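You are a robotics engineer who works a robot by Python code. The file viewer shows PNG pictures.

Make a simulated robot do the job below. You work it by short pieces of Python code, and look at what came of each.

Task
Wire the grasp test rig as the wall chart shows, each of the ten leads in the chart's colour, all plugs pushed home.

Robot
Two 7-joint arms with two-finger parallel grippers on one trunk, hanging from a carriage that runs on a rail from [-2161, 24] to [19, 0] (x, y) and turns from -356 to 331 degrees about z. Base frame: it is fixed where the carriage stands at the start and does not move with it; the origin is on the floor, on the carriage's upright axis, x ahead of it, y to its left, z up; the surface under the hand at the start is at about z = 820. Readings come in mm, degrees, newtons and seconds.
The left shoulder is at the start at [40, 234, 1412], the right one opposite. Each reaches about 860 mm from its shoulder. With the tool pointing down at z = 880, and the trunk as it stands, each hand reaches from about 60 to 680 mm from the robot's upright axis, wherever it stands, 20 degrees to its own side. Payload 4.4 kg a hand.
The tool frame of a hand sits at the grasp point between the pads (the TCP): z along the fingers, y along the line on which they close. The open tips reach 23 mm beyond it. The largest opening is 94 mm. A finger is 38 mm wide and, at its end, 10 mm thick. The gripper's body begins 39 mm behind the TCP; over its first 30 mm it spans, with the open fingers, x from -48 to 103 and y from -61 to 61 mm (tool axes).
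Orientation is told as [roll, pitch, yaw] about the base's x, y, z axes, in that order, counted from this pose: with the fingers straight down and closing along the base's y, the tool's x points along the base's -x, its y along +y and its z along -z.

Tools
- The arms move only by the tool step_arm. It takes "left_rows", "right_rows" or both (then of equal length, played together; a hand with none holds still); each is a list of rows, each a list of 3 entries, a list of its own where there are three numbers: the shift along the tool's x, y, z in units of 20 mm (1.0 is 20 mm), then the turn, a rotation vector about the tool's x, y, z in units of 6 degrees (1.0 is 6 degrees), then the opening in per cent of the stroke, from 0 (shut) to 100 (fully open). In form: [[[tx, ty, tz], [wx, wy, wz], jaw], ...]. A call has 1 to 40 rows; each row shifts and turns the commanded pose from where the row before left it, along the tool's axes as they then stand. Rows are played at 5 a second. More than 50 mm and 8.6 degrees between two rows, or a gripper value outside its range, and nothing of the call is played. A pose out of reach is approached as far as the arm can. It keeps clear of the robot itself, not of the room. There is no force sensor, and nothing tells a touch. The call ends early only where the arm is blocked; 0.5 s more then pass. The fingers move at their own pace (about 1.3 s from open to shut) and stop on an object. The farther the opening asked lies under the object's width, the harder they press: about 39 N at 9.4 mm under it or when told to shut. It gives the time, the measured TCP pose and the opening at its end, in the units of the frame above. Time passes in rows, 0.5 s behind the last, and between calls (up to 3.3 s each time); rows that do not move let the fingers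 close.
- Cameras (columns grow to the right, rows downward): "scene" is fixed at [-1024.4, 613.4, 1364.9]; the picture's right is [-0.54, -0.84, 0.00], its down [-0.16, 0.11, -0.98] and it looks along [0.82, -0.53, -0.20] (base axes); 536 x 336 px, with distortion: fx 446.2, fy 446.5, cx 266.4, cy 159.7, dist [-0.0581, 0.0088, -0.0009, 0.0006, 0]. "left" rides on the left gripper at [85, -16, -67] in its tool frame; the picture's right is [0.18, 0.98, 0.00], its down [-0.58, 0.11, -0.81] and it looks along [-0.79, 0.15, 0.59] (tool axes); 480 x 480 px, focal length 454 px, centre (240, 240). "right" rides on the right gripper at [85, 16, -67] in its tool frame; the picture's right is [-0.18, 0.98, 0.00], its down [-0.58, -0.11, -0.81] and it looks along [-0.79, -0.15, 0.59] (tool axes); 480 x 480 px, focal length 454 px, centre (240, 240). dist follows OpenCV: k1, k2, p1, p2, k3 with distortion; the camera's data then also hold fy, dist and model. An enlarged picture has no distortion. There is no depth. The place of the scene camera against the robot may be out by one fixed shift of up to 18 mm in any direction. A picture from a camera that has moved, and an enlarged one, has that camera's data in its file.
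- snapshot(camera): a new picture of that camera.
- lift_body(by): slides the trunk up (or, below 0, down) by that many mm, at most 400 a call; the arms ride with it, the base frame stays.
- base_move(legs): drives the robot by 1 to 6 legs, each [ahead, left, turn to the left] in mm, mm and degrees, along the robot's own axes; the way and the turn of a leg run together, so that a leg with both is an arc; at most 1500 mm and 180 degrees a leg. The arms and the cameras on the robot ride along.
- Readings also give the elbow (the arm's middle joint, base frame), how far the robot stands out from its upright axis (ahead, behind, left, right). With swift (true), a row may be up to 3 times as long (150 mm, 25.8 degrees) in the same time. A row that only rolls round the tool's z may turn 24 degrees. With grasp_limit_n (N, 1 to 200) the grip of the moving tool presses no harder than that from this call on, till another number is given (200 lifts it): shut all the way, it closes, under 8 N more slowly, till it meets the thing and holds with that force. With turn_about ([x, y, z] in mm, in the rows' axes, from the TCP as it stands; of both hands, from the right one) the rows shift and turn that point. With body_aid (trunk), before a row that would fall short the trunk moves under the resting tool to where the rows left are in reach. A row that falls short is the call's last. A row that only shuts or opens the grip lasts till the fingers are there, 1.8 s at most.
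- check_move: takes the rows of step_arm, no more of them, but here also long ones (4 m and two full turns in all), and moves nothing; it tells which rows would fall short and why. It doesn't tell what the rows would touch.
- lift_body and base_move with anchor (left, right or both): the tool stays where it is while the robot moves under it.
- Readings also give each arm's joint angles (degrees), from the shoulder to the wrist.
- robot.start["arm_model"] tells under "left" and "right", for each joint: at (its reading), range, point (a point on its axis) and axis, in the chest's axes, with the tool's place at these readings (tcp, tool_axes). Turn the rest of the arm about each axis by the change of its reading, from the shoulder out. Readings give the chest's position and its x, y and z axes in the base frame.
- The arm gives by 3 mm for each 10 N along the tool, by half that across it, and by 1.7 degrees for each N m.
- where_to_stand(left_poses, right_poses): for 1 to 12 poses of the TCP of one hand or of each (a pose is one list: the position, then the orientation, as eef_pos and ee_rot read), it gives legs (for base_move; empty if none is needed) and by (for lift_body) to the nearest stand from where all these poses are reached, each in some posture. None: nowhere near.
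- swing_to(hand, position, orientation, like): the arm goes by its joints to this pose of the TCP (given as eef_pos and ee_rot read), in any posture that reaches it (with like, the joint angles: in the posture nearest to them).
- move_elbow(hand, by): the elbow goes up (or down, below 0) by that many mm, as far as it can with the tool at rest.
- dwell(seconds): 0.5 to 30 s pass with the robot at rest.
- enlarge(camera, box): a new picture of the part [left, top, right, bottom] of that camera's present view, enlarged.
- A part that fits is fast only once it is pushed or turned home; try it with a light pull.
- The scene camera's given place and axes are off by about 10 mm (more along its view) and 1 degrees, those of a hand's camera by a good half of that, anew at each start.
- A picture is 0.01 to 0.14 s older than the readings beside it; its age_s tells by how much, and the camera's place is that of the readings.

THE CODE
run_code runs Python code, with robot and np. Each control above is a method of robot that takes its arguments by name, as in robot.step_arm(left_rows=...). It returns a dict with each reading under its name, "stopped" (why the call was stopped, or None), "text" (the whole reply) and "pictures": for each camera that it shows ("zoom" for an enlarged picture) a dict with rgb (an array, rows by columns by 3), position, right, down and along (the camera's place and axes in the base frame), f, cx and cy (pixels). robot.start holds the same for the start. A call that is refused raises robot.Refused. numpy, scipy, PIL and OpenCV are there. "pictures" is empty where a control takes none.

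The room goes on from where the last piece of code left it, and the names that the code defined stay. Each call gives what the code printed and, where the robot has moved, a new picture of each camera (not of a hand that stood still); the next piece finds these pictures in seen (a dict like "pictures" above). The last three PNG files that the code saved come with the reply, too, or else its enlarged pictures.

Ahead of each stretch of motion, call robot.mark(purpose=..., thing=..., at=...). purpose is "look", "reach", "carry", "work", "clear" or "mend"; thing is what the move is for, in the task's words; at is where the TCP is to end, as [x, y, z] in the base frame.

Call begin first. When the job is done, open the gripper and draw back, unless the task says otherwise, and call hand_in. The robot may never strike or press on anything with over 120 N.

Request:
begin()

```text
The code runs in /workdir/runs/start0.
time_s: 0.0
left_eef_pos: [445.2, -54.0, 1191.7]
left_ee_rot: [-0.1, 0.0, 0.1]
left_finger_gap: 94.2
left_joint angles: [68.2, 8.4, -74.5, 99.5, 70.1, -104.7, 85.5]
left_elbow: [388.6, 260.0, 1284.0]
right_eef_pos: [293.9, -339.2, 1195.2]
right_ee_rot: [0.0, 0.0, 0.1]
right_finger_gap: 94.2
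right_joint angles: [18.2, 78.0, -25.7, 143.8, -102.3, 95.1, -122.2]
right_elbow: [92.4, -596.7, 1333.9]
trunk travel left (down, up): [-549.0, 221.0]
robot x, y, heading: [-1.6, -1.9, -0.1]
stands out: [494.0, 94.0, 321.0, 674.0]
chest position: [0.2, -0.1, 1413.8]
chest axes: [[1.0, 0.0, 0.0], [0.0, 1.0, 0.0], [0.0, 0.0, 1.0]]
at 0 s; pictures: scene, right, left
```

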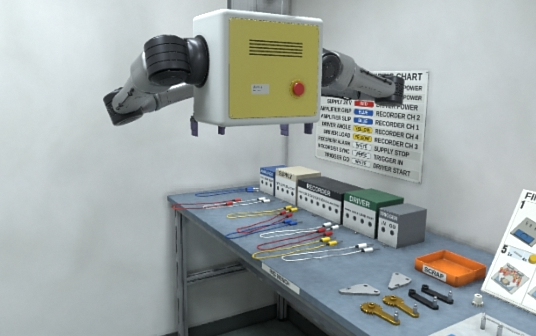

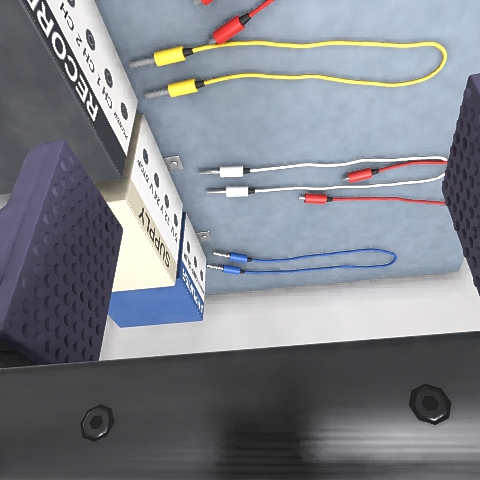

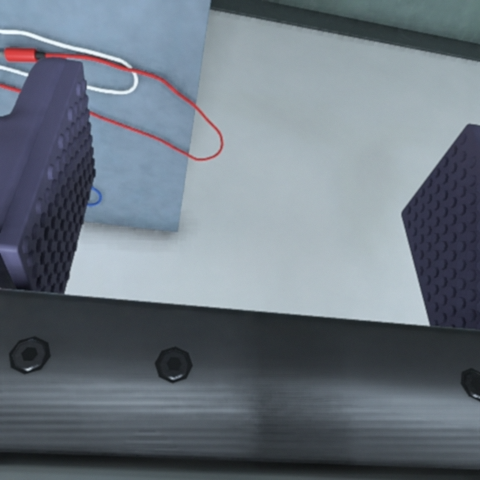

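```python
import json
from PIL import Image
print({k:(v if k!='pictures' else None) for k,v in robot.start.items()})
def save(p,name):
    Image.fromarray(np.asarray(p['rgb']).astype(np.uint8)).save(name)
r=robot.enlarge(camera='scene',box=[305,60,445,195]); save(r['pictures']['zoom'],'chart.png')
print(r['pictures']['zoom']['rgb'].shape)
r=robot.enlarge(camera='scene',box=[245,155,435,265]); save(r['pictures']['zoom'],'boxes.png')
r=robot.enlarge(camera='scene',box=[160,170,390,290]); save(r['pictures']['zoom'],'leads.png')
```

```text
{'stopped': None, 'text': 'time_s: 0.0\nleft_eef_pos: [445.2, -54.0, 1191.7]\nleft_ee_rot: [-0.1, 0.0, 0.1]\nleft_finger_gap: 94.2\nleft_joint angles: [68.2, 8.4, -74.5, 99.5, 70.1, -104.7, 85.5]\nleft_elbow: [388.6, 260.0, 1284.0]\nright_eef_pos: [293.9, -339.2, 1195.2]\nright_ee_rot: [0.0, 0.0, 0.1]\nright_finger_gap: 94.2\nright_joint angles: [18.2, 78.0, -25.7, 143.8, -102.3, 95.1, -122.2]\nright_elbow: [92.4, -596.7, 1333.9]\ntrunk travel left (down, up): [-549.0, 221.0]\nrobot x, y, heading: [-1.6, -1.9, -0.1]\nstands out: [494.0, 94.0, 321.0, 674.0]\nchest position: [0.2, -0.1, 1413.8]\nchest axes: [[1.0, 0.0, 0.0], [0.0, 1.0, 0.0], [0.0, 0.0, 1.0]]', 'time_s': 0.0, 'left_eef_pos': [445.2, -54.0, 1191.7], 'left_ee_rot': [-0.1, 0.0, 0.1], 'left_finger_gap': 94.2, 'left_joint angles': [68.2, 8.4, -74.5, 99.5, 70.1, -104.7, 85.5], 'left_elbow': [388.6, 260.0, 1284.0], 'right_eef_pos': [293.9, -339.2, 1195.2], 'right_ee_rot': [0.0, 0.0, 0.1], 'right_finger_gap': 94.2, 'right_joint angles': [18.2, 78.0, -25.7, 143.8, -102.3, 95.1, -122.2], 'right_elbow': [92.4, -596.7, 1333.9], 'trunk travel left (down, up)': [-549.0, 221.0], 'robot x, y, heading': [-1.6, -1.9, -0.1], 'stands out': [494.0, 94.0, 321.0, 674.0], 'chest position': [0.2, -0.1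, 1413.8], 'chest axes': [[1.0, 0.0, 0.0], [0.0, 1.0, 0.0], [0.0, 0.0, 1.0]], 'pictures': None, 'arm_model': {'left': {'at': [68.2, 8.43, -74.47, 99.47, 70.06, -104.74, 85.54], 'range': [[-66.0, 170.0], [-23.0, 147.0], [-147.0, 147.0], [2.0, 144.0], [-164.0, 164.0], [-115.0, 115.0], [-172.0, 172.0]], 'point': [[40.0, 161.4, 0.0], [40.0, 234.3, 0.0], [143.2, 250.8, -41.2], [391.2, 259.5, -131.4], [428.6, 158.7, -115.3], [445.6, -54.8, -59.1], [445.5, -54.7, -114.1]], 'axis': [[0.0, -1.0, 0.0], [0.3713, 0.0, 0.9285], [-0.9185, -0.1467, 0.3673], [-0.3213, -0.2648, -0.9092], [-0.0764, 0.9642, -0.2538], [-0.9969, -0.0789, 0.0001], [0.0002, -0.0006, 1.0]], 'slides': [False, False, False, False, False, False, False], 'tcp': [445.5, -54.7, -221.1], 'tool_axes': [[-1.0, -0.0012, 0.0002], [-0.0012, 1.0, 0.0006], [-0.0002, 0.0006, -1.0]]}, 'right': {'at': [18.23, 78.03, -25.66, 143.81, -102.34, 95.07, -122.25], 'range': [[-66.0, 170.0], [-23.0, 147.0], [-147.0, 147.0], [2.0, 144.0], [-164.0, 164.0], [-115.0, 115.0], [-172.0, 172.0]], 'point': [[40.0, -161.4, 0.0], [40.0, -234.4, 0.0], [47.3, -344.3, -22.1], [95.2, -597.9, -77.5], [176.7, -525.9, -75.0], [294.3, -339.4, -55.6], [294.3, -339.4, -110.6]], 'axis': [[0.0, -1.0, 0.0], [-0.9498, 0.0, -0.3128], [0.0649, -0.9782, -0.197], [0.1354, -0.187, 0.973], [0.5314, 0.8426, 0.088], [-0.8459, 0.5334, 0.0006], [-0.0007, 0.0, -1.0]], 'slides': [False, False, False, False, False, False, False], 'tcp': [294.2, -339.4, -217.6], 'tool_axes': [[-1.0, -0.0002, 0.0007], [-0.0002, 1.0, 0.0], [-0.0007, 0.0, -1.0]]}}}
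(332, 536, 3)
at 0 s; pictures: chart.png, boxes.png, leads.png
```

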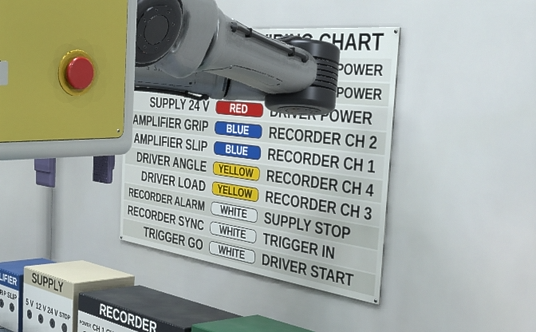

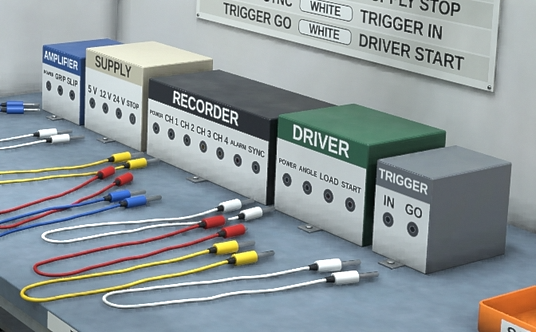

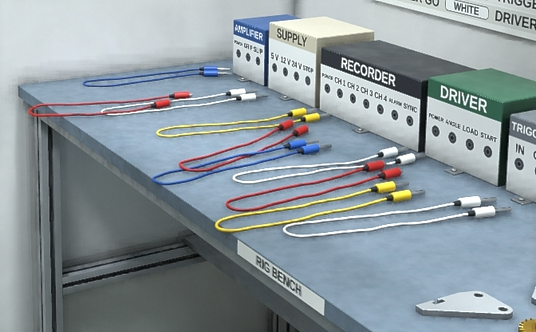

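```python
import cv2
from scipy.spatial.transform import Rotation as Rot
np.set_printoptions(precision=2,suppress=True,linewidth=160)
S=robot.start['pictures']
for k,p in S.items(): print(k,{a:b for a,b in p.items() if a!='rgb'})
def cam_axes(p): return np.array([p['right'],p['down'],p['along']],float)
def ray(p,u,v):
    f=p['f']; fy=p.get('fy',f)
    if p.get('dist') is not None and np.any(p.get('dist')):
        K=np.array([[f,0,p['cx']],[0,fy,p['cy']],[0,0,1]])
        xy=cv2.undistortPoints(np.array([[[u,v]]],float),K,np.array(p['dist'],float))[0,0]
    else: xy=np.array([(u-p['cx'])/f,(v-p['cy'])/fy])
    d=np.array([xy[0],xy[1],1.0])@cam_axes(p)
    return np.array(p['position'],float),d/np.linalg.norm(d)
def hit(p,u,v,z=820,ax=2):
    o,d=ray(p,u,v); return o+d*(z-o[ax])/d[ax]
def proj(p,P):
    q=cam_axes(p)@(np.array(P,float)-np.array(p['position'],float))
    f=p['f']; fy=p.get('fy',f)
    if p.get('dist') is not None and np.any(p.get('dist')):
        K=np.array([[f,0,p['cx']],[0,fy,p['cy']],[0,0,1]])
        return cv2.projectPoints(q[None],np.zeros(3),np.zeros(3),K,np.array(p['dist'],float))[0][0,0]
    return np.array([p['cx']+f*q[0]/q[2],p['cy']+fy*q[1]/q[2]])
def tri(obs):
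    A=np.zeros((3,3));b=np.zeros(3)
    rs=[ray(*o) for o in obs]
    for o,d in rs:
        M=np.eye(3)-np.outer(d,d);A+=M;b+=M@o
    P=np.linalg.solve(A,b)
    return P,[round(float(np.linalg.norm(np.cross(P-o,d))),2) for o,d in rs]
def big(p,name,box=None,s=2):
    im=Image.fromarray(np.asarray(p['rgb']).astype(np.uint8))
    if box: im=im.crop(box)
    im.resize((im.width*s,im.height*s),Image.LANCZOS).save(name)
big(S['right'],'r0.png'); big(S['scene'],'s0.png',s=3)
for n,uv in dict(blueplug1=(238,257),blueplug2=(232,269),w1=(231,172),w2=(237,191),y1=(170,56),y2=(183,88),r1=(315,198),r2=(360,175),r3=(228,30),ampcorner=(203,320),sup_bot=(143,114)).items():
    print(n,hit(S['right'],*uv,826))
for n,uv in dict(trig_fl=(378,240),trig_fr=(396,248),bench_corner=(167,195),edge=(300,288)).items():
    print(n,hit(S['scene'],*uv,820))
```

```text
scene {'position': array([-1024.4,   613.4,  1364.9]), 'right': array([-0.54, -0.84,  0.  ]), 'down': array([-0.16,  0.11, -0.98]), 'along': array([ 0.82, -0.53, -0.2 ]), 'f': 446.2, 'cx': 266.4, 'cy': 159.7, 'fy': 446.5, 'dist': array([-0.06,  0.01, -0.  ,  0.  ,  0.  ]), 'model': 'radial', 'age_s': 0.025}
right {'position': array([ 209.9, -323.7, 1261.2]), 'right': array([0.18, 0.98, 0.  ]), 'down': array([ 0.58, -0.11,  0.81]), 'along': array([ 0.79, -0.15, -0.59]), 'f': 453.9, 'cx': 240.0, 'cy': 240.0, 'age_s': 0.044}
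left {'position': array([ 360.1,  -70.6, 1258.4]), 'right': array([-0.19,  0.98,  0.  ]), 'down': array([0.58, 0.11, 0.81]), 'along': array([ 0.79,  0.15, -0.59]), 'f': 453.9, 'cx': 240.0, 'cy': 240.0, 'age_s': 0.017}
blueplug1 [ 838.91 -444.43  826.  ]
blueplug2 [ 874.08 -461.95  826.  ]
w1 [ 637.61 -415.66  826.  ]
w2 [ 676.   -414.83  826.  ]
y1 [ 459.63 -444.37  826.  ]
y2 [ 499.46 -442.    826.  ]
r1 [ 711.21 -307.44  826.  ]
r2 [ 675.4  -245.05  826.  ]
r3 [ 443.26 -379.16  826.  ]
ampcorner [1059.26 -562.2   826.  ]
sup_bot [ 524.96 -498.19  826.  ]
trig_fl [ -63.61 -441.87  820.  ]
trig_fr [-142.96 -438.61  820.  ]
bench_corner [830.81 -52.29 820.  ]
edge [-188.11  -27.54  820.  ]
at 0 s; pictures: r0.png, s0.png
```

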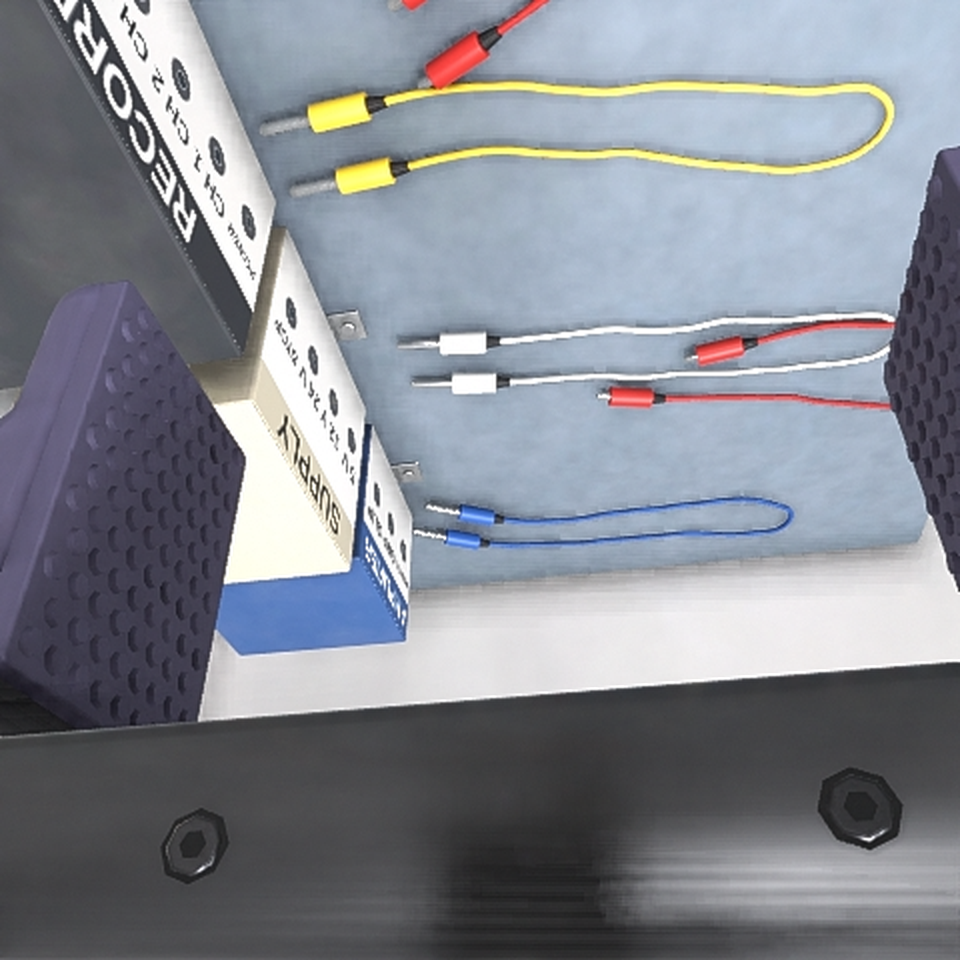

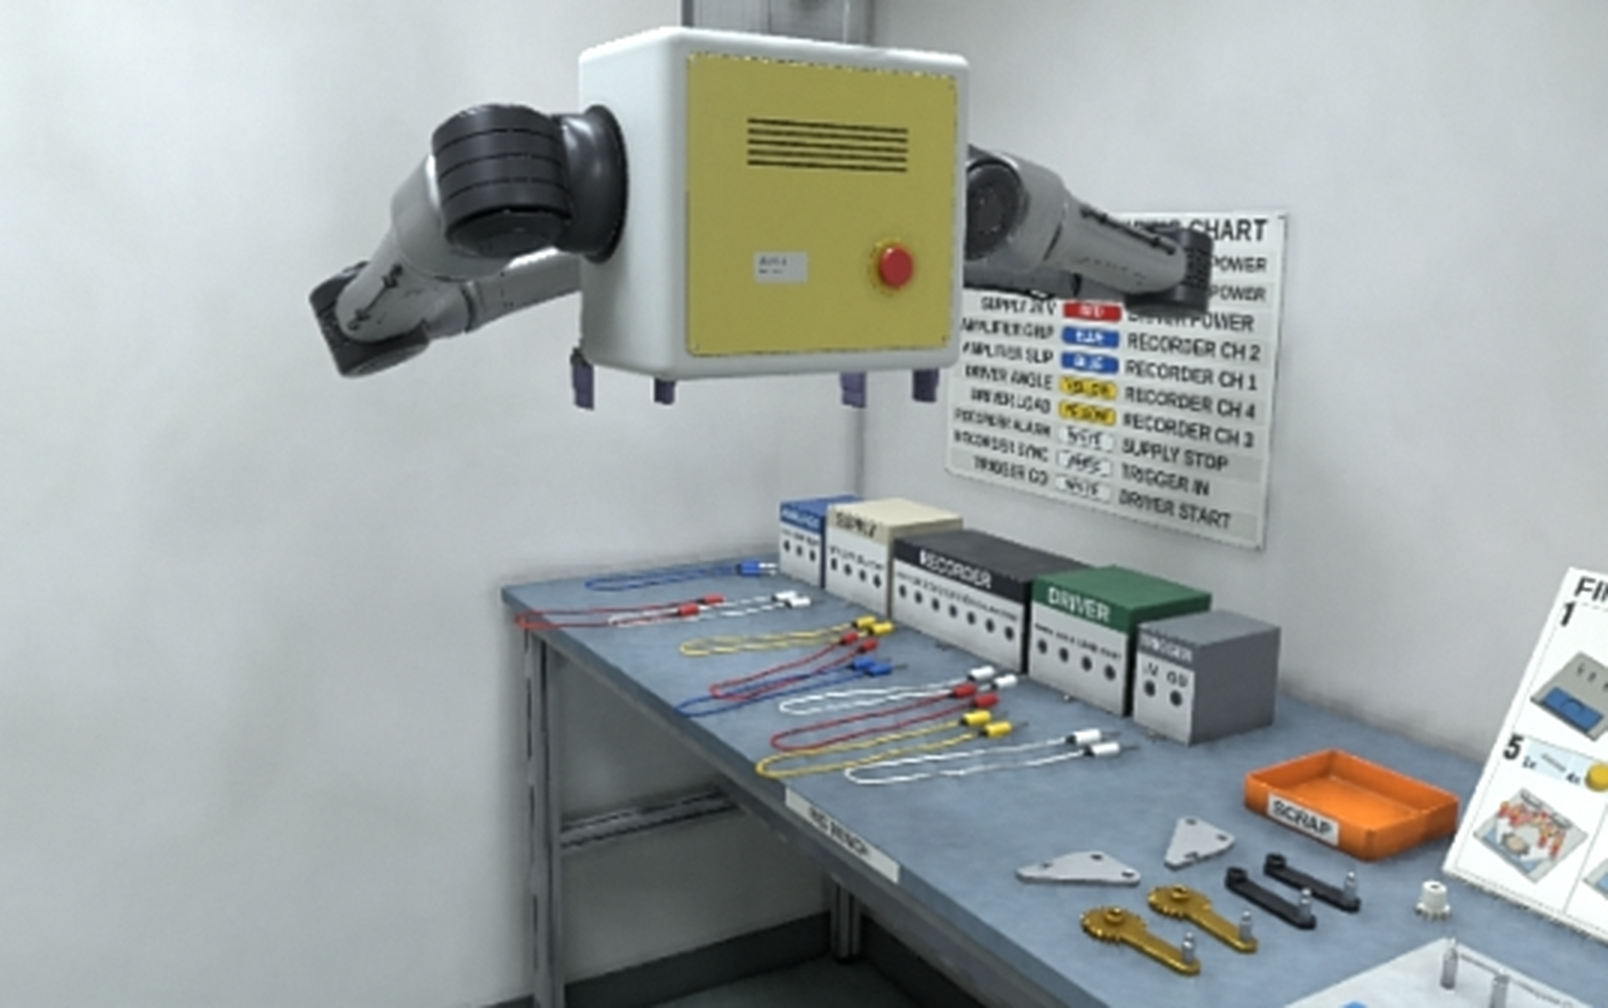

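```python
Z={}
def zoom(cam,box,name=None):
    p=robot.enlarge(camera=cam,box=[int(round(b)) for b in box])['pictures']['zoom']
    if name: Z[name]=p; save(p,name+'.png')
    return p
p=zoom('right',[110,0,250,140],'ra'); print({a:b for a,b in p.items() if a!='rgb'},p['rgb'].shape)
zoom('right',[130,130,290,290],'rb')
zoom('right',[285,135,395,245],'rc')
```

```text
{'position': array([ 209.9, -323.7, 1261.2]), 'right': array([0.18, 0.98, 0.  ]), 'down': array([ 0.58, -0.11,  0.81]), 'along': array([ 0.79, -0.15, -0.59]), 'f': 1556.1, 'cx': 445.7, 'cy': 822.9, 'age_s': 0.044} (480, 480, 3)
at 0 s; pictures: ra.png, rb.png, rc.png
```

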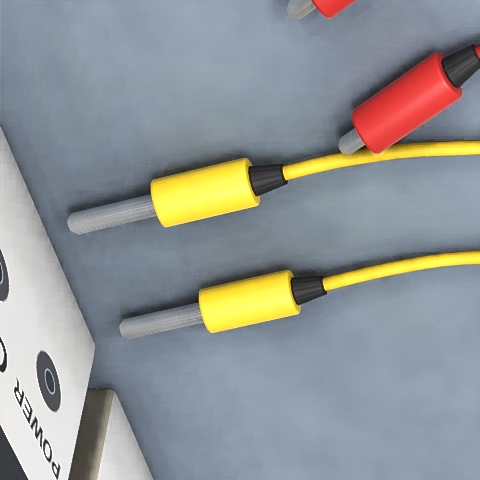

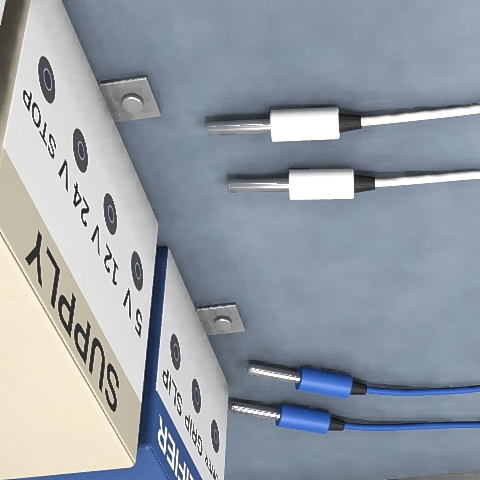

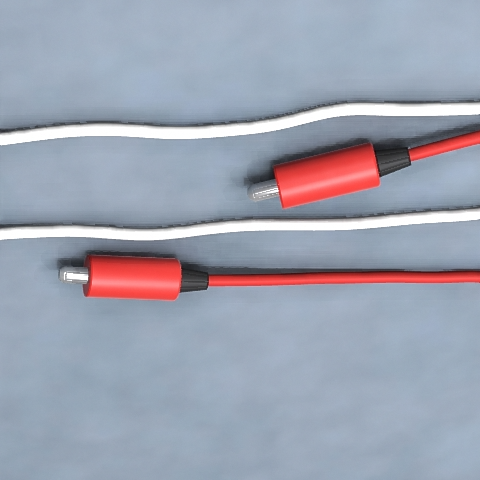

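```python
zoom('scene',[235,160,325,216],'sa'); zoom('scene',[280,180,370,236],'sb'); zoom('scene',[320,200,410,256],'sc')
```

```text
at 0 s; pictures: sa.png, sb.png, sc.png
```

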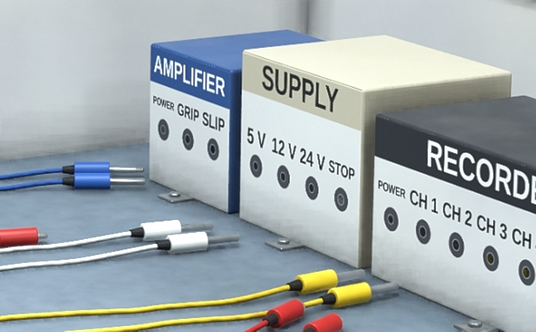

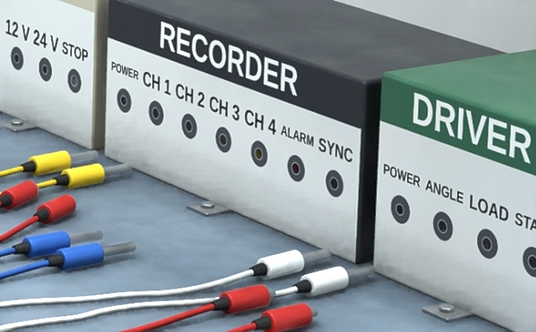

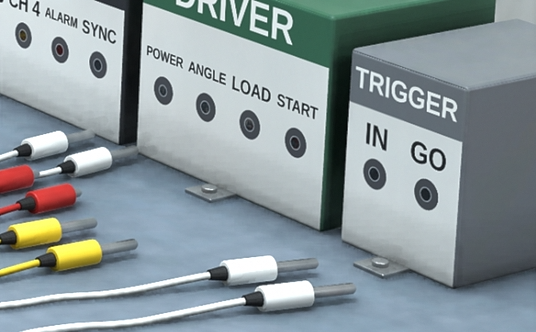

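```python
rb=dict(STOP=(47,79),V24=(80,149),V12=(110,214),V5=(137,271),SLIP=(175,351),GRIP=(196,396),APOW=(215,436),sscrew=(132,101),ascrew=(222,320),wtip1=(207,128),wtip2=(228,185),btip1=(249,369),btip2=(231,407))
sa=dict(STOP=(341,199),V24=(312,188),V12=(284,177),V5=(256,166),SLIP=(213,149),GRIP=(188,139),APOW=(163,130),sscrew=(284,241),ascrew=(175,194),wtip1=(239,239),wtip2=(213,226),btip1=(145,181),btip2=(144,170))
for k in rb: print(k,*tri([(Z['rb'],*rb[k]),(Z['sa'],*sa[k])]))
print('RPOW',*tri([(Z['ra'],49,380),(Z['sa'],391,219)]))
print('ytip1',*tri([(Z['ra'],68,223),(Z['sa'],398,286)]))
print('ytip2',*tri([(Z['ra'],120,329),(Z['sa'],366,273)]))
for n,(im,uv) in dict(rscrew=('sb',(208,205)),dscrew=('sc',(209,188)),tscrew=('sc',(380,262)),tcornerL=('sc',(342,241)),tcornerR=('sc',(454,288)),dL=('sc',(138,150)),dR=('sc',(324,231)),rL=('sb',(105,155)),rR=('sb',(356,264)),sL=('sa',(240,219)),sR=('sa',(360,268)),aL=('sa',(149,180)),aR=('sa',(228,213))).items():
    print(n,hit(Z[im],*uv,820))
for uv in [(213,0),(178,232),(196,110)]: print('left edge',hit(S['left'],*uv,820))
```

```text
STOP [ 579.46 -536.26  817.75] [21.31, 21.31]
V24 [ 619.54 -535.82  819.25] [22.96, 22.96]
V12 [ 659.55 -535.32  821.37] [24.89, 24.89]
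V5 [ 697.58 -533.59  824.22] [26.13, 26.13]
SLIP [ 756.04 -530.11  829.34] [27.8, 27.8]
GRIP [ 791.3  -527.97  832.79] [29.15, 29.15]
APOW [ 826.75 -525.91  835.18] [30.02, 30.02]
sscrew [ 634.46 -519.69  775.45] [23.23, 23.23]
ascrew [ 790.18 -514.95  785.57] [27.75, 27.75]
wtip1 [ 650.83 -486.9   780.72] [24.8, 24.8]
wtip2 [ 686.17 -485.24  784.65] [25.76, 25.76]
btip1 [ 827.48 -508.08  791.92] [29.53, 29.53]
btip2 [ 862.53 -528.1   791.99] [30.78, 30.78]
RPOW [ 511.32 -536.2   815.44] [18.37, 18.37]
ytip1 [ 481.54 -522.65  772.46] [16.98, 16.98]
ytip2 [ 522.79 -520.82  773.63] [19.46, 19.46]
rscrew [ 255.48 -433.83  820.  ]
dscrew [  32.62 -431.7   820.  ]
tscrew [-101.37 -429.91  820.  ]
tcornerL [ -68.54 -435.32  820.  ]
tcornerR [-147.94 -435.57  820.  ]
dL [ 104.34 -441.39  820.  ]
dR [ -52.45 -438.02  820.  ]
rL [ 380.03 -442.83  820.  ]
rR [ 117.38 -438.09  820.  ]
sL [ 543.11 -442.8   820.  ]
sR [ 395.82 -444.57  820.  ]
aL [ 672.99 -444.18  820.  ]
aR [ 561.39 -444.26  820.  ]
left edge [573.25 -55.95 820.  ]
left edge [943.34 -60.66 820.  ]
left edge [702.64 -58.06 820.  ]
at 0 s; pictures: none, as the robot has not moved
```

```python
np.set_printoptions(precision=4,suppress=True,linewidth=160)
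for k in S: print(k,S[k]['position'],cam_axes(S[k]))
np.set_printoptions(precision=2,suppress=True,linewidth=160)
for n,(im,uv) in dict(sL=('rb',(157,222)),sR=('ra',(111,390)),rL=('ra',(95,343)),aR=('rb',(165,246)),sscrew=('rb',(132,104)),ascrew=('rb',(222,322))).items():
    print(n,hit(Z[im],*uv,820))
for k in ['STOP','V24','V12','V5','SLIP','GRIP','APOW']: print(k,hit(Z['rb'],*rb[k],-505,1))
zoom('scene',[180,105,330,150],'sf')
zoom('left',[0,0,240,240],'la')
zoom('right',[330,120,480,300],'rd')
```

```text
scene [-1024.4   613.4  1364.9] [[-0.5415 -0.8407  0.    ]
 [-0.1648  0.1062 -0.9806]
 [ 0.8244 -0.531  -0.196 ]]
right [ 209.9 -323.7 1261.2] [[ 0.1837  0.9829  0.0006]
 [ 0.5824 -0.1093  0.8055]
 [ 0.7919 -0.1476 -0.5926]]
left [ 360.1  -70.6 1258.4] [[-0.1852  0.9827  0.0012]
 [ 0.582   0.1086  0.8059]
 [ 0.7918  0.1499 -0.5921]]
sL [ 695.31 -500.98  820.  ]
sR [ 528.78 -501.19  820.  ]
rL [ 509.34 -499.63  820.  ]
aR [ 713.84 -502.25  820.  ]
sscrew [ 615.95 -489.15  820.  ]
ascrew [ 781.48 -489.82  820.  ]
STOP [ 563.14 -505.    856.12]
V24 [ 603.54 -505.    856.56]
V12 [ 644.75 -505.    857.64]
V5 [ 685.74 -505.    857.98]
SLIP [ 751.33 -505.    858.41]
GRIP [ 792.41 -505.    859.12]
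APOW [ 832.92 -505.    859.41]
at 0 s; pictures: sf.png, la.png, rd.png
```

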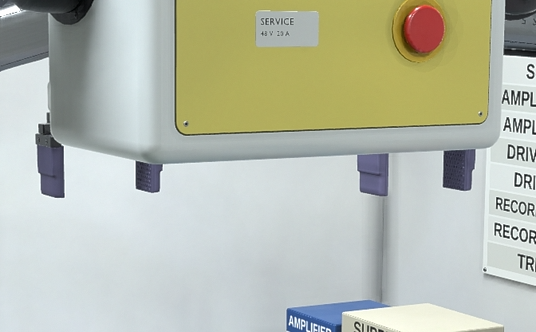

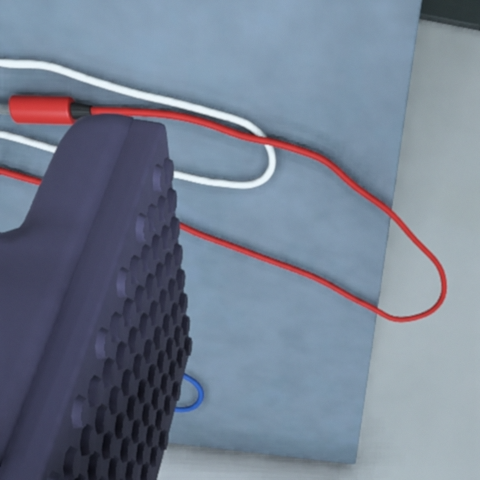

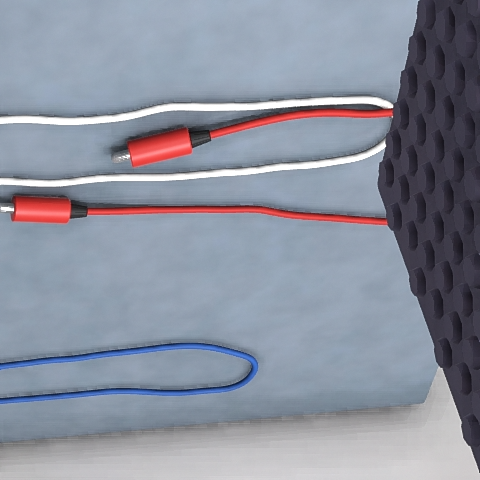

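```python
from scipy.optimize import least_squares
def meta(p): return {k:v for k,v in p.items() if k!='rgb'}
def corr(p,c):
    q=dict(p); A=cam_axes(p)
    A2=Rot.from_rotvec(np.radians(c[3:6])).as_matrix().T@A
    q['position']=np.array(p['position'])+np.array(c[:3])@A
    q['right'],q['down'],q['along']=A2
    return q
OBS=[]
def ob(cam,p,name,u,v,sig=1.0): OBS.append((cam,meta(p),name,u,v,sig))
for k in rb: ob('right',Z['rb'],k,*rb[k]); ob('scene',Z['sa'],k,*sa[k])
ob('right',Z['ra'],'RPOW',49,380); ob('scene',Z['sa'],'RPOW',391,219)
for k,uv in dict(sL=(157,222),aR=(165,246)).items(): ob('right',Z['rb'],k,*uv,2)
ob('right',Z['ra'],'sR',111,390,2); ob('right',Z['ra'],'rL',95,343,2)
for k,uv in dict(sL=(240,219),sR=(360,268),aR=(228,213),aL=(149,180)).items(): ob('scene',Z['sa'],k,*uv,2)
for k,uv in dict(RPOW=(124,101),CH1=(156,113),CH2=(189,126),CH3=(223,139),CH4=(259,154),ALARM=(296,168),SYNC=(334,183),DPOW=(400,209),ANGLE=(442,226),LOAD=(487,243),rL=(105,155),rR=(356,264),STOP=(74,80),V24=(45,69),V12=(17,58)).items(): ob('scene',Z['sb'],k,*uv,1.5)
for k,uv in dict(CH4=(23,35),ALARM=(60,50),SYNC=(98,64),DPOW=(163,91),ANGLE=(206,107),LOAD=(249,125),START=(295,142),IN=(374,174),GO=(426,194),tL=(342,241),tR=(454,288),dL=(138,150),dR=(324,231)).items(): ob('scene',Z['sc'],k,*uv,1.5)
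ob('left',Z['la'],'corner',356,463,2); ob('right',Z['rd'],'corner',427,402,2); ob('scene',S['scene'],'corner',167.5,195.5,1)
ob('left',Z['la'],'redback',72,111,2); ob('right',Z['rd'],'redback',190,140,2)
ob('left',Z['la'],'blueloop',203,394,3); ob('right',Z['rd'],'blueloop',256,365,3)
KNOWN={'f1':[445.2,-54+52,1168.7],'f2':[445.2,-54-52,1168.7],'f3':[293.9,-339.2+52,1172.2],'f4':[293.9,-339.2-52,1172.2]}
for k,uv in dict(f1=(54,196),f2=(147,191),f3=(374,195),f4=(457,189)).items(): ob('scene',Z['sf'],k,*uv,2)
SOCK=['APOW','GRIP','SLIP','V5','V12','V24','STOP','RPOW','CH1','CH2','CH3','CH4','ALARM','SYNC','DPOW','ANGLE','LOAD','START','IN','GO']
BASEC=['aL','aR','sL','sR','rL','rR','dL','dR','tL','tR']
def fit0():
    names=sorted({o[2] for o in OBS}-set(KNOWN))
    x0=np.zeros(18+4+3*len(names)); x0[18:22]=[820,865,-500,0]
    for i,n in enumerate(names):
        o=[o for o in OBS if o[2]==n][0]; x0[22+3*i:25+3*i]=hit(o[1],o[3],o[4],865 if n in SOCK else 820)
    ci=dict(scene=0,left=6,right=12)
    def f(x):
        P={n:x[22+3*i:25+3*i] for i,n in enumerate(names)}; P.update(KNOWN)
        r=[]
        for cam,p,n,u,v,s in OBS:
            r+=list((proj(corr(p,x[ci[cam]:ci[cam]+6]),P[n])-[u,v])/s)
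        r+=list(x[0:3]/13)+list(x[3:6]/0.8)+list(x[6:9]/4)+list(x[9:12]/0.5)+list(x[12:15]/4)+list(x[15:18]/0.5)
        zt,zs,yf,sl=x[18:22]; r.append((zt-820)/10)
        for n in names:
            if n in SOCK: r+=[(P[n][2]-zs)/0.5,(P[n][1]-yf-sl*(P[n][0]-400)/100)/1]
            if n in BASEC: r+=[(P[n][2]-zt)/0.5,(P[n][1]-yf-sl*(P[n][0]-400)/100)/1]
            if n=='corner': r.append((P[n][2]-zt)/1)
            if n in('redback','wtip1','wtip2','btip1','btip2'): r.append((P[n][2]-zt-7)/2)
            if n=='blueloop': r.append((P[n][2]-zt-2)/1)
        return np.array(r)
    s=least_squares(f,x0,loss='soft_l1'); x=s.x
    return x,{n:x[22+3*i:25+3*i] for i,n in enumerate(names)},s
x,P0,s=fit0(); print(x[:22], s.cost)
CAL=dict(scene=x[0:6],left=x[6:12],right=x[12:18])
for n in SOCK+BASEC+['corner']: print(n,P0[n])
```

```text
[   6.57  -10.29   -6.12    0.9    -1.03   -0.71   -2.02    1.17   -1.16   -0.3    -0.46   -0.02   -3.01   -1.13   -1.69    0.4    -0.14    0.24  822.03
  870.05 -499.48   -0.78] 12.069302465398913
APOW [ 804.11 -502.34  869.95]
GRIP [ 764.77 -502.17  870.1 ]
SLIP [ 724.86 -501.76  870.06]
V5 [ 661.55 -501.49  870.06]
V12 [ 622.   -501.29  870.06]
V24 [ 581.77 -500.71  870.09]
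STOP [ 542.79 -500.44  870.19]
RPOW [ 478.16 -499.95  870.05]
CH1 [ 439.   -499.76  870.04]
CH2 [ 399.52 -499.45  870.04]
CH3 [ 360.48 -499.22  870.07]
CH4 [ 320.3  -498.8   870.01]
ALARM [ 280.51 -498.51  870.03]
SYNC [ 241.37 -498.33  870.1 ]
DPOW [ 176.47 -497.63  869.99]
ANGLE [ 136.84 -497.38  870.03]
LOAD [  97.25 -497.03  870.  ]
START [  57.92 -496.85  870.07]
IN [  -7.04 -496.17  869.98]
GO [ -47.01 -495.95  870.03]
aL [ 827.11 -502.76  822.  ]
aR [ 701.21 -502.38  822.07]
sL [ 683.05 -501.81  822.01]
sR [ 519.11 -501.62  822.15]
rL [ 500.3  -500.28  822.11]
rR [ 216.19 -497.93  821.97]
dL [ 199.02 -498.29  822.22]
dR [  30.47 -496.8   822.13]
tL [  14.78 -496.22  821.91]
tR [ -71.81 -495.75  822.01]
corner [950.01 -67.89 822.08]
at 0 s; pictures: none, as the robot has not moved
```

```python
zoom('scene',[215,195,315,257],'sd'); zoom('scene',[245,215,385,302],'se'); zoom('scene',[165,170,285,244],'sg')
```

```text
at 0 s; pictures: sd.png, se.png, sg.png
```

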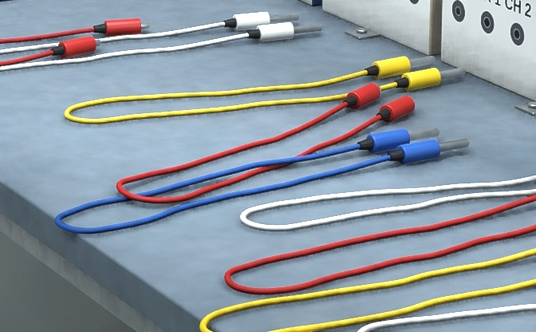

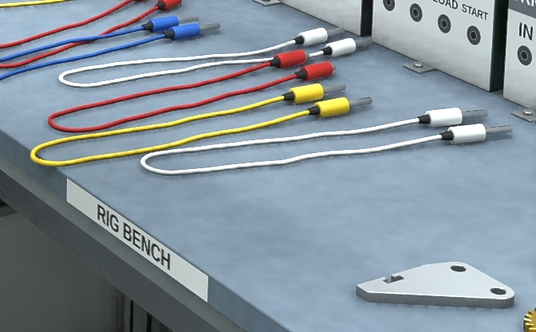

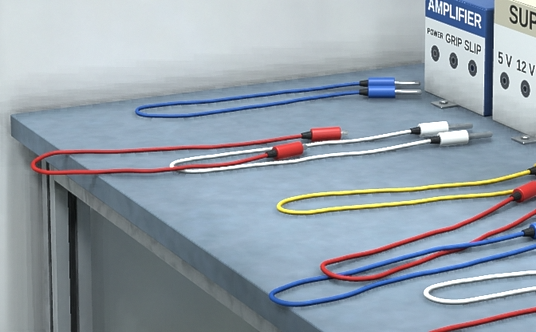

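```python
def C(cam,p): return corr(p,CAL[cam])
L={'B1':('sg',(381,83),(381,92),(136,111)),'R1':('sg',(327,134),(288,151),(34,166)),'W1':('sd',(251,20),(277,32),None),
'Y1':('sd',(391,67),(422,78),(66,113)),'R2':('sd',(364,96),(398,108),(118,188)),'B2':('sd',(391,139),(421,150),(57,220)),
'W2':('se',(313,37),(341,47),(60,78)),'R3':('se',(290,59),(318,70),(49,123)),'Y2':('se',(307,93),(333,107),(32,155)),'W3':('se',(444,117),(469,133),(141,163))}
PL0={}
for k,(im,a,b,c) in L.items():
    p=C('scene',Z[im]); A=hit(p,*a,829);B=hit(p,*b,829)
    Cc=hit(p,*c,824) if c else hit(C('scene',Z['sg']),171,164,824)
    PL0[k]=(A,B)
    print(k,A,B,Cc,'len',round(np.linalg.norm(A-Cc)+np.linalg.norm(B-Cc)+15))
for n,uv in dict(B1b=(238,257),B1a=(232,269),W1b=(231,172),W1a=(237,191),Y1b=(170,56),Y1a=(183,88),R1a=(315,198),R1b=(360,175),R2a=(228,30)).items():
    print(n,hit(C('right',S['right']),*uv,829))
p=C('right',Z['ra'])
print('body len',np.linalg.norm(hit(p,155,203,829)-hit(p,254,182,829)),'pin',np.linalg.norm(hit(p,155,203,829)-hit(p,68,224,829)),'boot',np.linalg.norm(hit(p,286,175,829)-hit(p,254,182,829)),'dia',np.linalg.norm(hit(p,197,168,829)-hit(p,212,217,829)))
# box heights
for n,im,uv in [('amp','sa',(151,44)),('sup','sa',(242,48)),('rec','sa',(376,113)),('drv','sb',(383,73)),('trig','sc',(353,48))]: print(n,hit(C('scene',Z[im]),*uv,-499.5,1))
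for uv in [(315,160),(421,182),(430,70)]: print(hit(C('scene',S['scene']),*uv,-750,1))
print('wall/bench',hit(C('scene',S['scene']),470,250,822))
```

```text
B1 [ 858.14 -464.07  829.  ] [ 822.73 -443.96  829.  ] [ 898.46 -185.2   824.  ] len 566
R1 [ 700.35 -311.15  829.  ] [ 664.5  -248.42  829.  ] [755.7  -19.74 824.  ] len 558
W1 [ 666.   -416.53  829.  ] [ 622.38 -416.    829.  ] [ 696.05 -137.03  824.  ] len 585
Y1 [ 488.26 -441.27  829.  ] [ 450.72 -445.37  829.  ] [ 524.62 -167.34  824.  ] len 579
R2 [ 433.88 -378.78  829.  ] [ 395.42 -384.2   829.  ] [ 355.03 -122.14  824.  ] len 549
B2 [ 336.35 -337.34  829.  ] [ 304.78 -341.88  829.  ] [319.56 -57.65 824.  ] len 580
W2 [ 224.12 -441.44  829.  ] [ 186.1  -445.95  829.  ] [ 262.6  -166.59  824.  ] len 582
R3 [ 183.76 -379.76  829.  ] [ 145.7  -383.34  829.  ] [ 170.05 -100.07  824.  ] len 579
Y2 [ 102.82 -335.07  829.  ] [  63.42 -332.85  829.  ] [115.69 -51.58 824.  ] len 585
W3 [  -5.12 -402.15  829.  ] [ -43.72 -394.54  829.  ] [  55.41 -121.01  824.  ] len 594
B1b [ 822.54 -446.33  829.  ]
B1a [ 856.63 -463.62  829.  ]
W1b [ 626.06 -417.46  829.  ]
W1a [ 663.68 -416.76  829.  ]
Y1b [ 450.98 -445.3   829.  ]
Y1a [ 490.2  -443.06  829.  ]
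R1a [ 698.99 -311.04  829.  ]
R1b [ 664.39 -249.29  829.  ]
R2a [ 435.23 -380.79  829.  ]
body len 31.37146069517752 pin 28.536332628391843 boot 10.007264261361199 dia 16.183536581219528
amp [ 820.12 -499.5   940.58]
sup [ 680.48 -499.5   962.  ]
rec [ 499.03 -499.5   945.68]
drv [ 199.81 -499.5   954.06]
trig [  18.09 -499.5   939.15]
[ 706.28 -750.    973.88]
[  53.08 -750.    994.59]
[  48.16 -750.   1411.09]
wall/bench [-209.66 -697.36  822.  ]
at 0 s; pictures: none, as the robot has not moved
```

```python
R0=np.diag([-1.,1,-1])
def Rtool(rpy): return Rot.from_euler('xyz',rpy,degrees=True).as_matrix()@R0
def rpy_of(R): return Rot.from_matrix(R@R0.T).as_euler('xyz',degrees=True)
def totool(p,pos,R):
    q=dict(p); q['position']=R.T@(np.array(p['position'])-pos)
    for k in('right','down','along'): q[k]=R.T@np.array(p[k])
    return q
st=robot.start
pl=totool(S['left'],np.array(st['left_eef_pos']),Rtool(st['left_ee_rot']))
pr=totool(S['right'],np.array(st['right_eef_pos']),Rtool(st['right_ee_rot']))
print(pl['position'],pr['position'])
for uv in [(470,125),(403,213),(430,325)]: print('L +y',hit(pl,*uv,47,1))
for uv in [(83,62),(95,172),(66,290),(20,250)]: print('L -y',hit(pl,*uv,-47,1))
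for uv in [(64,142),(122,228),(100,358),(0,325)]: print('R -y',hit(pr,*uv,-47,1))
for uv in [(471,75),(442,190),(479,290)]: print('R +y',hit(pr,*uv,47,1))
zoom('right',[0,130,240,370],'fa'); zoom('left',[0,50,260,310],'fb'); zoom('scene',[180,115,240,145],'fc')
```

```text
[ 85.13 -16.57 -66.67] [ 83.97  15.65 -66.  ]
L +y [28.65 47.   14.7 ]
L +y [-3.46 47.   15.15]
L +y [ -5.07  47.   -18.56]
L -y [  2.89 -47.    52.51]
L -y [-43.67 -47.    53.71]
L -y [-45.66 -47.     4.5 ]
L -y [  1.32 -47.   -12.71]
R -y [ 10.45 -47.    28.9 ]
R -y [-29.62 -47.    29.81]
R -y [-31.46 -47.   -16.04]
R -y [ 11.01 -47.   -25.82]
R +y [29.92 47.    4.94]
R +y [-0.56 47.    5.07]
R +y [  0.06  47.   -21.68]
at 0 s; pictures: fa.png, fb.png, fc.png
```

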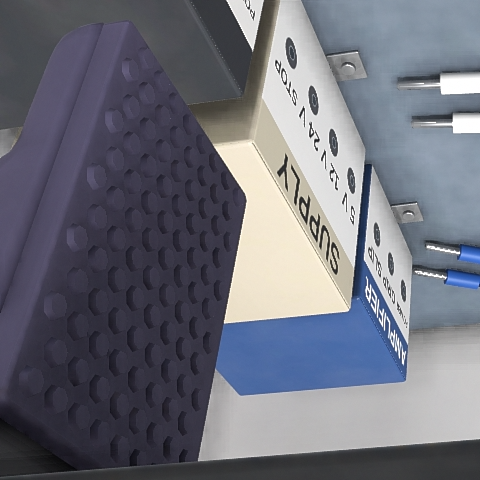

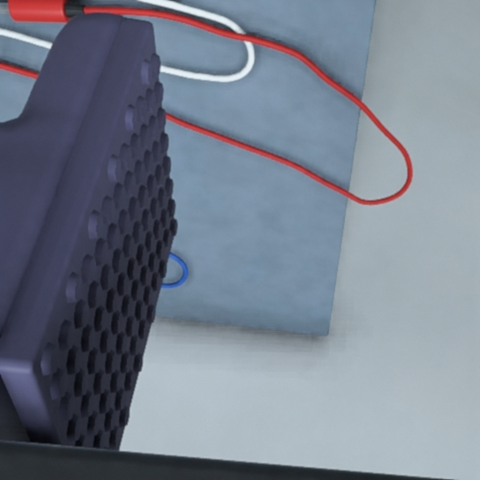

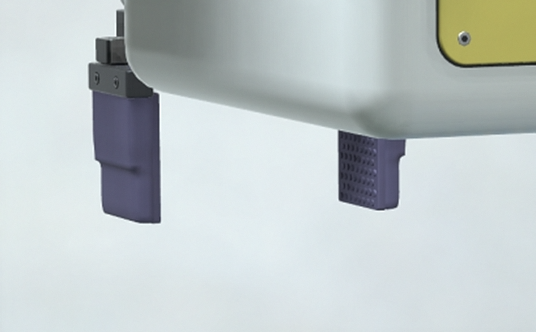

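```python
AM=robot.start['arm_model']
def fk(hand,q):
    m=AM[hand]; R=np.eye(3); t=np.zeros(3); pts=[]
    for i in range(7):
        a=np.array(m['axis'][i]); a=a/np.linalg.norm(a); p=np.array(m['point'][i])
        pts.append(R@p+t)
        Ri=Rot.from_rotvec(a*np.radians(q[i]-m['at'][i])).as_matrix()
        t=t+R@(p-Ri@p); R=R@Ri
    return R@np.array(m['tcp'])+t, R@np.array(m['tool_axes']).T, np.array(pts)
def chest(x,y,h,z): return np.array([x,y,z]),Rot.from_euler('z',h,degrees=True).as_matrix()
def ik(hand,ch,P,R,q0,w=0.02,elz=None):
    c,Rc=ch; Pl=Rc.T@(np.array(P)-c); Rl=Rc.T@R
    rg=np.array(AM[hand]['range']); lo=rg[:,0]+1; hi=rg[:,1]-1
    q0=np.clip(q0,lo+.1,hi-.1)
    def f(q):
        p,r,pts=fk(hand,q)
        e=[p-Pl,200*Rot.from_matrix(r@Rl.T).as_rotvec(),w*(q-q0)]
        if elz is not None: e.append([0.02*(pts[3][2]+c[2]-elz)])
        return np.concatenate(e)
    s=least_squares(f,q0,bounds=(lo,hi),max_nfev=80)
    p,r,pts=fk(hand,s.x)
    return s.x,np.linalg.norm(s.fun[:6]),pts@Rc.T+c
def RB(th,yaw=0):
    t=np.radians(th); z=np.array([0,-np.sin(t),-np.cos(t)]); x=np.array([0,-np.cos(t),np.sin(t)])
    return Rot.from_euler('z',yaw,degrees=True).as_matrix()@np.array([x,np.cross(z,x),z]).T
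print(rpy_of(RB(52)))
rng=np.random.default_rng(0)
rg=np.array(AM['left']['range'])
for zc in (1140,1300):
  ch=chest(19,0,-95,zc)
  for P in ([-47,-470,892],[320,-330,852],[400,-470,892],[664,-245,852],[804,-470,892]):
    sols=[]
    for k in range(14):
        q,e,pts=ik('left',ch,P,RB(52),rng.uniform(rg[:,0],rg[:,1]),w=0.001)
        if e<1: sols.append((q,pts[3]))
    print(zc,P,len(sols))
    for q,el in sorted(sols,key=lambda s:-s[1][2])[:5]: print('   ',q.round(0),el.round(0))
```

```text
[ 0. 52. 90.]
1140 [-47, -470, 892] 3
    [ 118.  -16. -144.  114.   49.  -65.  -26.] [  98. -373. 1283.]
    [  74.   12. -100.  114. -159.  101.  106.] [ 268. -420. 1033.]
    [  69.   13.  -95.  114. -163.  103.  101.] [ 273. -411. 1006.]
1140 [320, -330, 852] 0
1140 [400, -470, 892] 9
    [-45. 132. -10. 130. 163.  50. 148.] [ 512. -280. 1293.]
    [115.   2. 146. 130. -28. -74.  27.] [ 249. -412. 1273.]
    [ 113.   -0.  144.  130.  152.   75. -150.] [ 234. -415. 1264.]
    [ 108.   -7.  138.  130.  153.   79. -142.] [ 193. -420. 1233.]
    [ -10.   82.  -14.  130. -163.   50.   73.] [ 616. -112. 1077.]
1140 [664, -245, 852] 11
    [164.  64. 102. 109. -84. -56.   9.] [ 593. -135. 1271.]
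    [  56.  121. -115.  109.   64.   20. -161.] [ 597.   55. 1221.]
    [  63.  122. -117.  109. -126.  -16.   27.] [ 593.   74. 1207.]
    [  68.  124. -119.  109. -138.  -13.   37.] [ 590.   89. 1194.]
    [  80.  128. -121.  109.   -5.   10. -101.] [ 578.  119. 1161.]
1140 [804, -470, 892] 13
    [117.  59. 144.  59. -93. -53.  59.] [ 565. -256. 1197.]
    [ -25.   97.  -22.   59. -163.  -30.   86.] [ 617. -134. 1161.]
    [ 51.  92. -84.  59. -11.  29. -78.] [ 621. -109. 1131.]
    [  87.   92. -118.   59.  -16.   30.  -75.] [ 622. -106. 1125.]
    [  95.   92. -125.   59.  163.  -30.  106.] [ 622. -105. 1123.]
1300 [-47, -470, 892] 9
    [  72.    4. -124.   97. -163.   86.  126.] [ 218. -412. 1170.]
    [  72.    4. -124.   97. -163.   86.  126.] [ 218. -412. 1170.]
    [  65.    8. -115.   97.   10.  -88.  -63.] [ 244. -396. 1131.]
    [  64.    8. -114.   97.   10.  -88.  -64.] [ 247. -394. 1126.]
    [  61.   10. -110.   97.    6.  -89.  -68.] [ 256. -384. 1109.]
1300 [320, -330, 852] 12
    [  66.   57. -146.  125.  -31.  -79.  -46.] [ 535. -276. 1187.]
    [  49.   65. -124.  125.  -33.  -72.  -57.] [ 565. -215. 1168.]
    [  44.   66. -117.  125.  -34.  -71.  -60.] [ 570. -200. 1163.]
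    [  42.   67. -114.  125.  -34.  -70.  -61.] [ 571. -195. 1161.]
    [ 18.  68. -86. 125. -34. -64. -70.] [ 580. -143. 1141.]
1300 [400, -470, 892] 10
    [  85.   65. -146.  112.  -23.  -50.  -49.] [ 566. -258. 1260.]
    [ 48.  74. -98. 112. 163.  44. 109.] [ 590. -187. 1207.]
    [ 25.  73. -71. 112. -13. -42. -82.] [ 592. -158. 1181.]
    [  1.  68. -40. 112.  -7. -40. -98.] [ 584. -116. 1140.]
    [ 65. -22. 119. 112.   1. -83.  67.] [ 107. -366. 1135.]
1300 [664, -245, 852] 10
    [-45.  91. -43.  89. -86. -50.   3.] [ 622. -101. 1276.]
    [  6.  91. -92.  89. -87. -48.   2.] [ 622.  -94. 1275.]
    [  23.   91. -110.   89.  -87.  -48.    2.] [ 623.  -92. 1275.]
    [  61.   40.  146.   89.  -36. -100.   31.] [ 483. -310. 1145.]
    [  61.   40.  146.   89.  145.  101. -149.] [ 481. -310. 1142.]
1300 [804, -470, 892] 11
    [  56.   65. -144.   28. -113.  -46.   66.] [ 569. -218. 1182.]
    [  47.   68. -116.   28. -136.  -42.   70.] [ 575. -201. 1178.]
    [ 55.  49. 141.  28. -41. -64.  71.] [ 530. -260. 1149.]
    [ 15.  63. -22.  28. 142. -41.  94.] [ 570. -164. 1134.]
    [ 15.  63. -22.  28. -39.  41. -86.] [ 570. -163. 1134.]
at 0 s; pictures: none, as the robot has not moved
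```

```python
zoom('scene',[370,190,500,290],'sw'); zoom('scene',[160,130,300,216],'sw2'); zoom('right',[100,240,480,380],'rw')
```

```text
at 0 s; pictures: sw.png, sw2.png, rw.png
```

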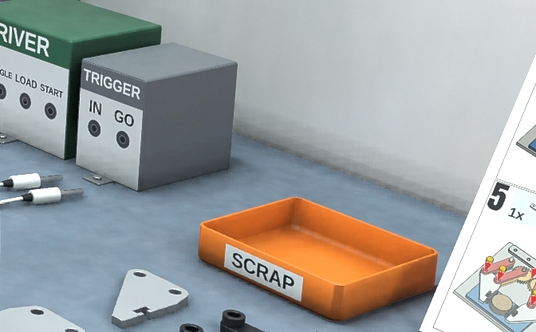

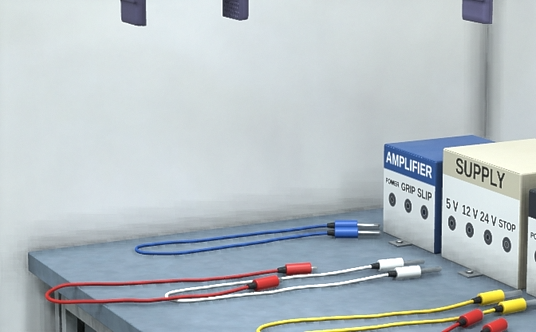

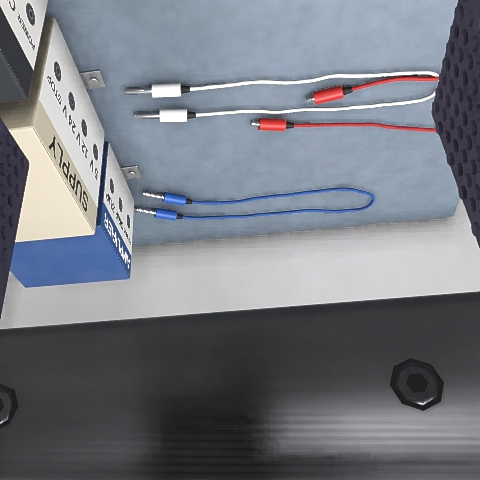

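```python
p=C('scene',Z['sw']); print('back edge',hit(p,240,135,822),hit(p,465,215,822),'trig back',hit(p,231,168,822))
APEX=dict(B1=(898,-185),R1=(756,-20),W1=(696,-137),Y1=(525,-167),R2=(355,-122),B2=(320,-58),W2=(263,-167),R3=(170,-100),Y2=(116,-52),W3=(55,-121))
TASK=[('R','V5','APOW'),('R','V12','RPOW'),('R','V24','DPOW'),('B','GRIP','CH2'),('B','SLIP','CH1'),('Y','ANGLE','CH4'),('Y','LOAD','CH3'),('W','ALARM','STOP'),('W','SYNC','IN'),('W','GO','START')]
def resamp(c,n=110):
    d=np.r_[0,np.cumsum(np.linalg.norm(np.diff(c,axis=0),axis=1))]; s=np.linspace(0,d[-1],n)
    return np.c_[np.interp(s,d,c[:,0]),np.interp(s,d,c[:,1])],d[-1]
def rope0(k):
    a,b=PL0[k][0][:2]+[0,25],PL0[k][1][:2]+[0,25]; ap=np.array(APEX[k],float)
    return resamp(np.array([a,ap+[20,-15],ap,ap+[-20,-15],b]))
def pull(c,Ln,S,extra=30):
    s=np.linspace(0,Ln,len(c)); d=np.linalg.norm(c-S,axis=1)+extra
    i=np.argmax(d<=s) if np.any(d<=s) else len(c)-1
    return resamp(np.vstack([S,c[i:]]))[0]
def sxy(n): return np.array([P0[n][0],-445.])
def conflict(c,socks,pl):
    seg=np.array([pl[:2]+[0,t] for t in(-35,-15,0,15,30)])
    D=np.linalg.norm(c[:,None]-seg[None],axis=2).min(1)
    air=np.min([np.linalg.norm(c-s,axis=1) for s in socks],axis=0)
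    w=1+4*np.exp(-(air/70)**2)
    return (w*np.exp(-(D/28)**2)).max()
OPT={}
for k in PL0:
    for ti,(col,s1,s2) in enumerate(TASK):
        if col!=k[0]: continue
        best=[]
        for first in(0,1):
            for sf,ss in((s1,s2),(s2,s1)):
                c,Ln=rope0(k)
                if first: c=c[::-1]
                c1=pull(c,Ln,sxy(sf)); own=conflict(c1[:45],[sxy(sf)],PL0[k][1-first])
                drag=max(0,np.linalg.norm(sxy(sf)-PL0[k][1-first][:2])-330)/100
                c2=pull(c1[::-1],Ln,sxy(ss))
                cross=1.0*((P0[sf][0]>P0[ss][0])==(first==1))
                way=(np.linalg.norm(sxy(sf)-PL0[k][first][:2])+np.linalg.norm(sxy(ss)-PL0[k][1-first][:2]))/600
                cf={j:sum(conflict(c2,[sxy(sf),sxy(ss)],pp) for pp in PL0[j]) for j in PL0 if j!=k}
                best.append((first,sf,ss,own+drag+0.3*cross+way,cf,c2))
        OPT[k,ti]=best
from functools import lru_cache
@lru_cache(None)
def solve(leads,tasks):
    if not leads: return 0,()
    b=(1e9,())
    for k in leads:
        for t in tasks:
            if (k,t) not in OPT: continue
            rest=leads-{k}
            o=min(OPT[k,t],key=lambda o:o[3]+sum(o[4][j] for j in rest)); c=o[3]+sum(o[4][j] for j in rest)
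            c2,seq=solve(rest,tasks-{t})
            if c+c2<b[0]: b=(c+c2,((k,'ab'[o[0]],o[1],o[2],round(o[3],1),{j:round(o[4][j],1) for j in rest if o[4][j]>0.3}),)+seq)
    return b
c,seq=solve(frozenset(PL0),frozenset(range(10))); print(c)
for s_ in seq: print(s_)
```

```text
back edge [ -10.94 -728.64  822.  ] [-278.83 -727.95  822.  ] trig back [ -75.53 -633.33  822.  ]
19.529998445828625
('W1', 'a', 'STOP', 'ALARM', np.float64(0.9), {'R2': np.float64(2.3), 'Y1': np.float64(0.4)})
('R2', 'b', 'V5', 'APOW', np.float64(1.1), {'B1': np.float64(3.3)})
('B2', 'b', 'CH2', 'GRIP', np.float64(1.2), {'Y1': np.float64(0.5)})
('Y2', 'a', 'CH3', 'LOAD', np.float64(0.7), {'R3': np.float64(0.9)})
('W3', 'a', 'START', 'GO', np.float64(0.2), {})
('W2', 'a', 'IN', 'SYNC', np.float64(0.8), {'R3': np.float64(0.4)})
('R3', 'b', 'V24', 'DPOW', np.float64(1.9), {'Y1': np.float64(2.1)})
('Y1', 'a', 'CH4', 'ANGLE', np.float64(0.8), {})
('R1', 'b', 'RPOW', 'V12', np.float64(0.7), {})
('B1', 'a', 'SLIP', 'CH1', np.float64(0.9), {})
at 0 s; pictures: none, as the robot has not moved
```

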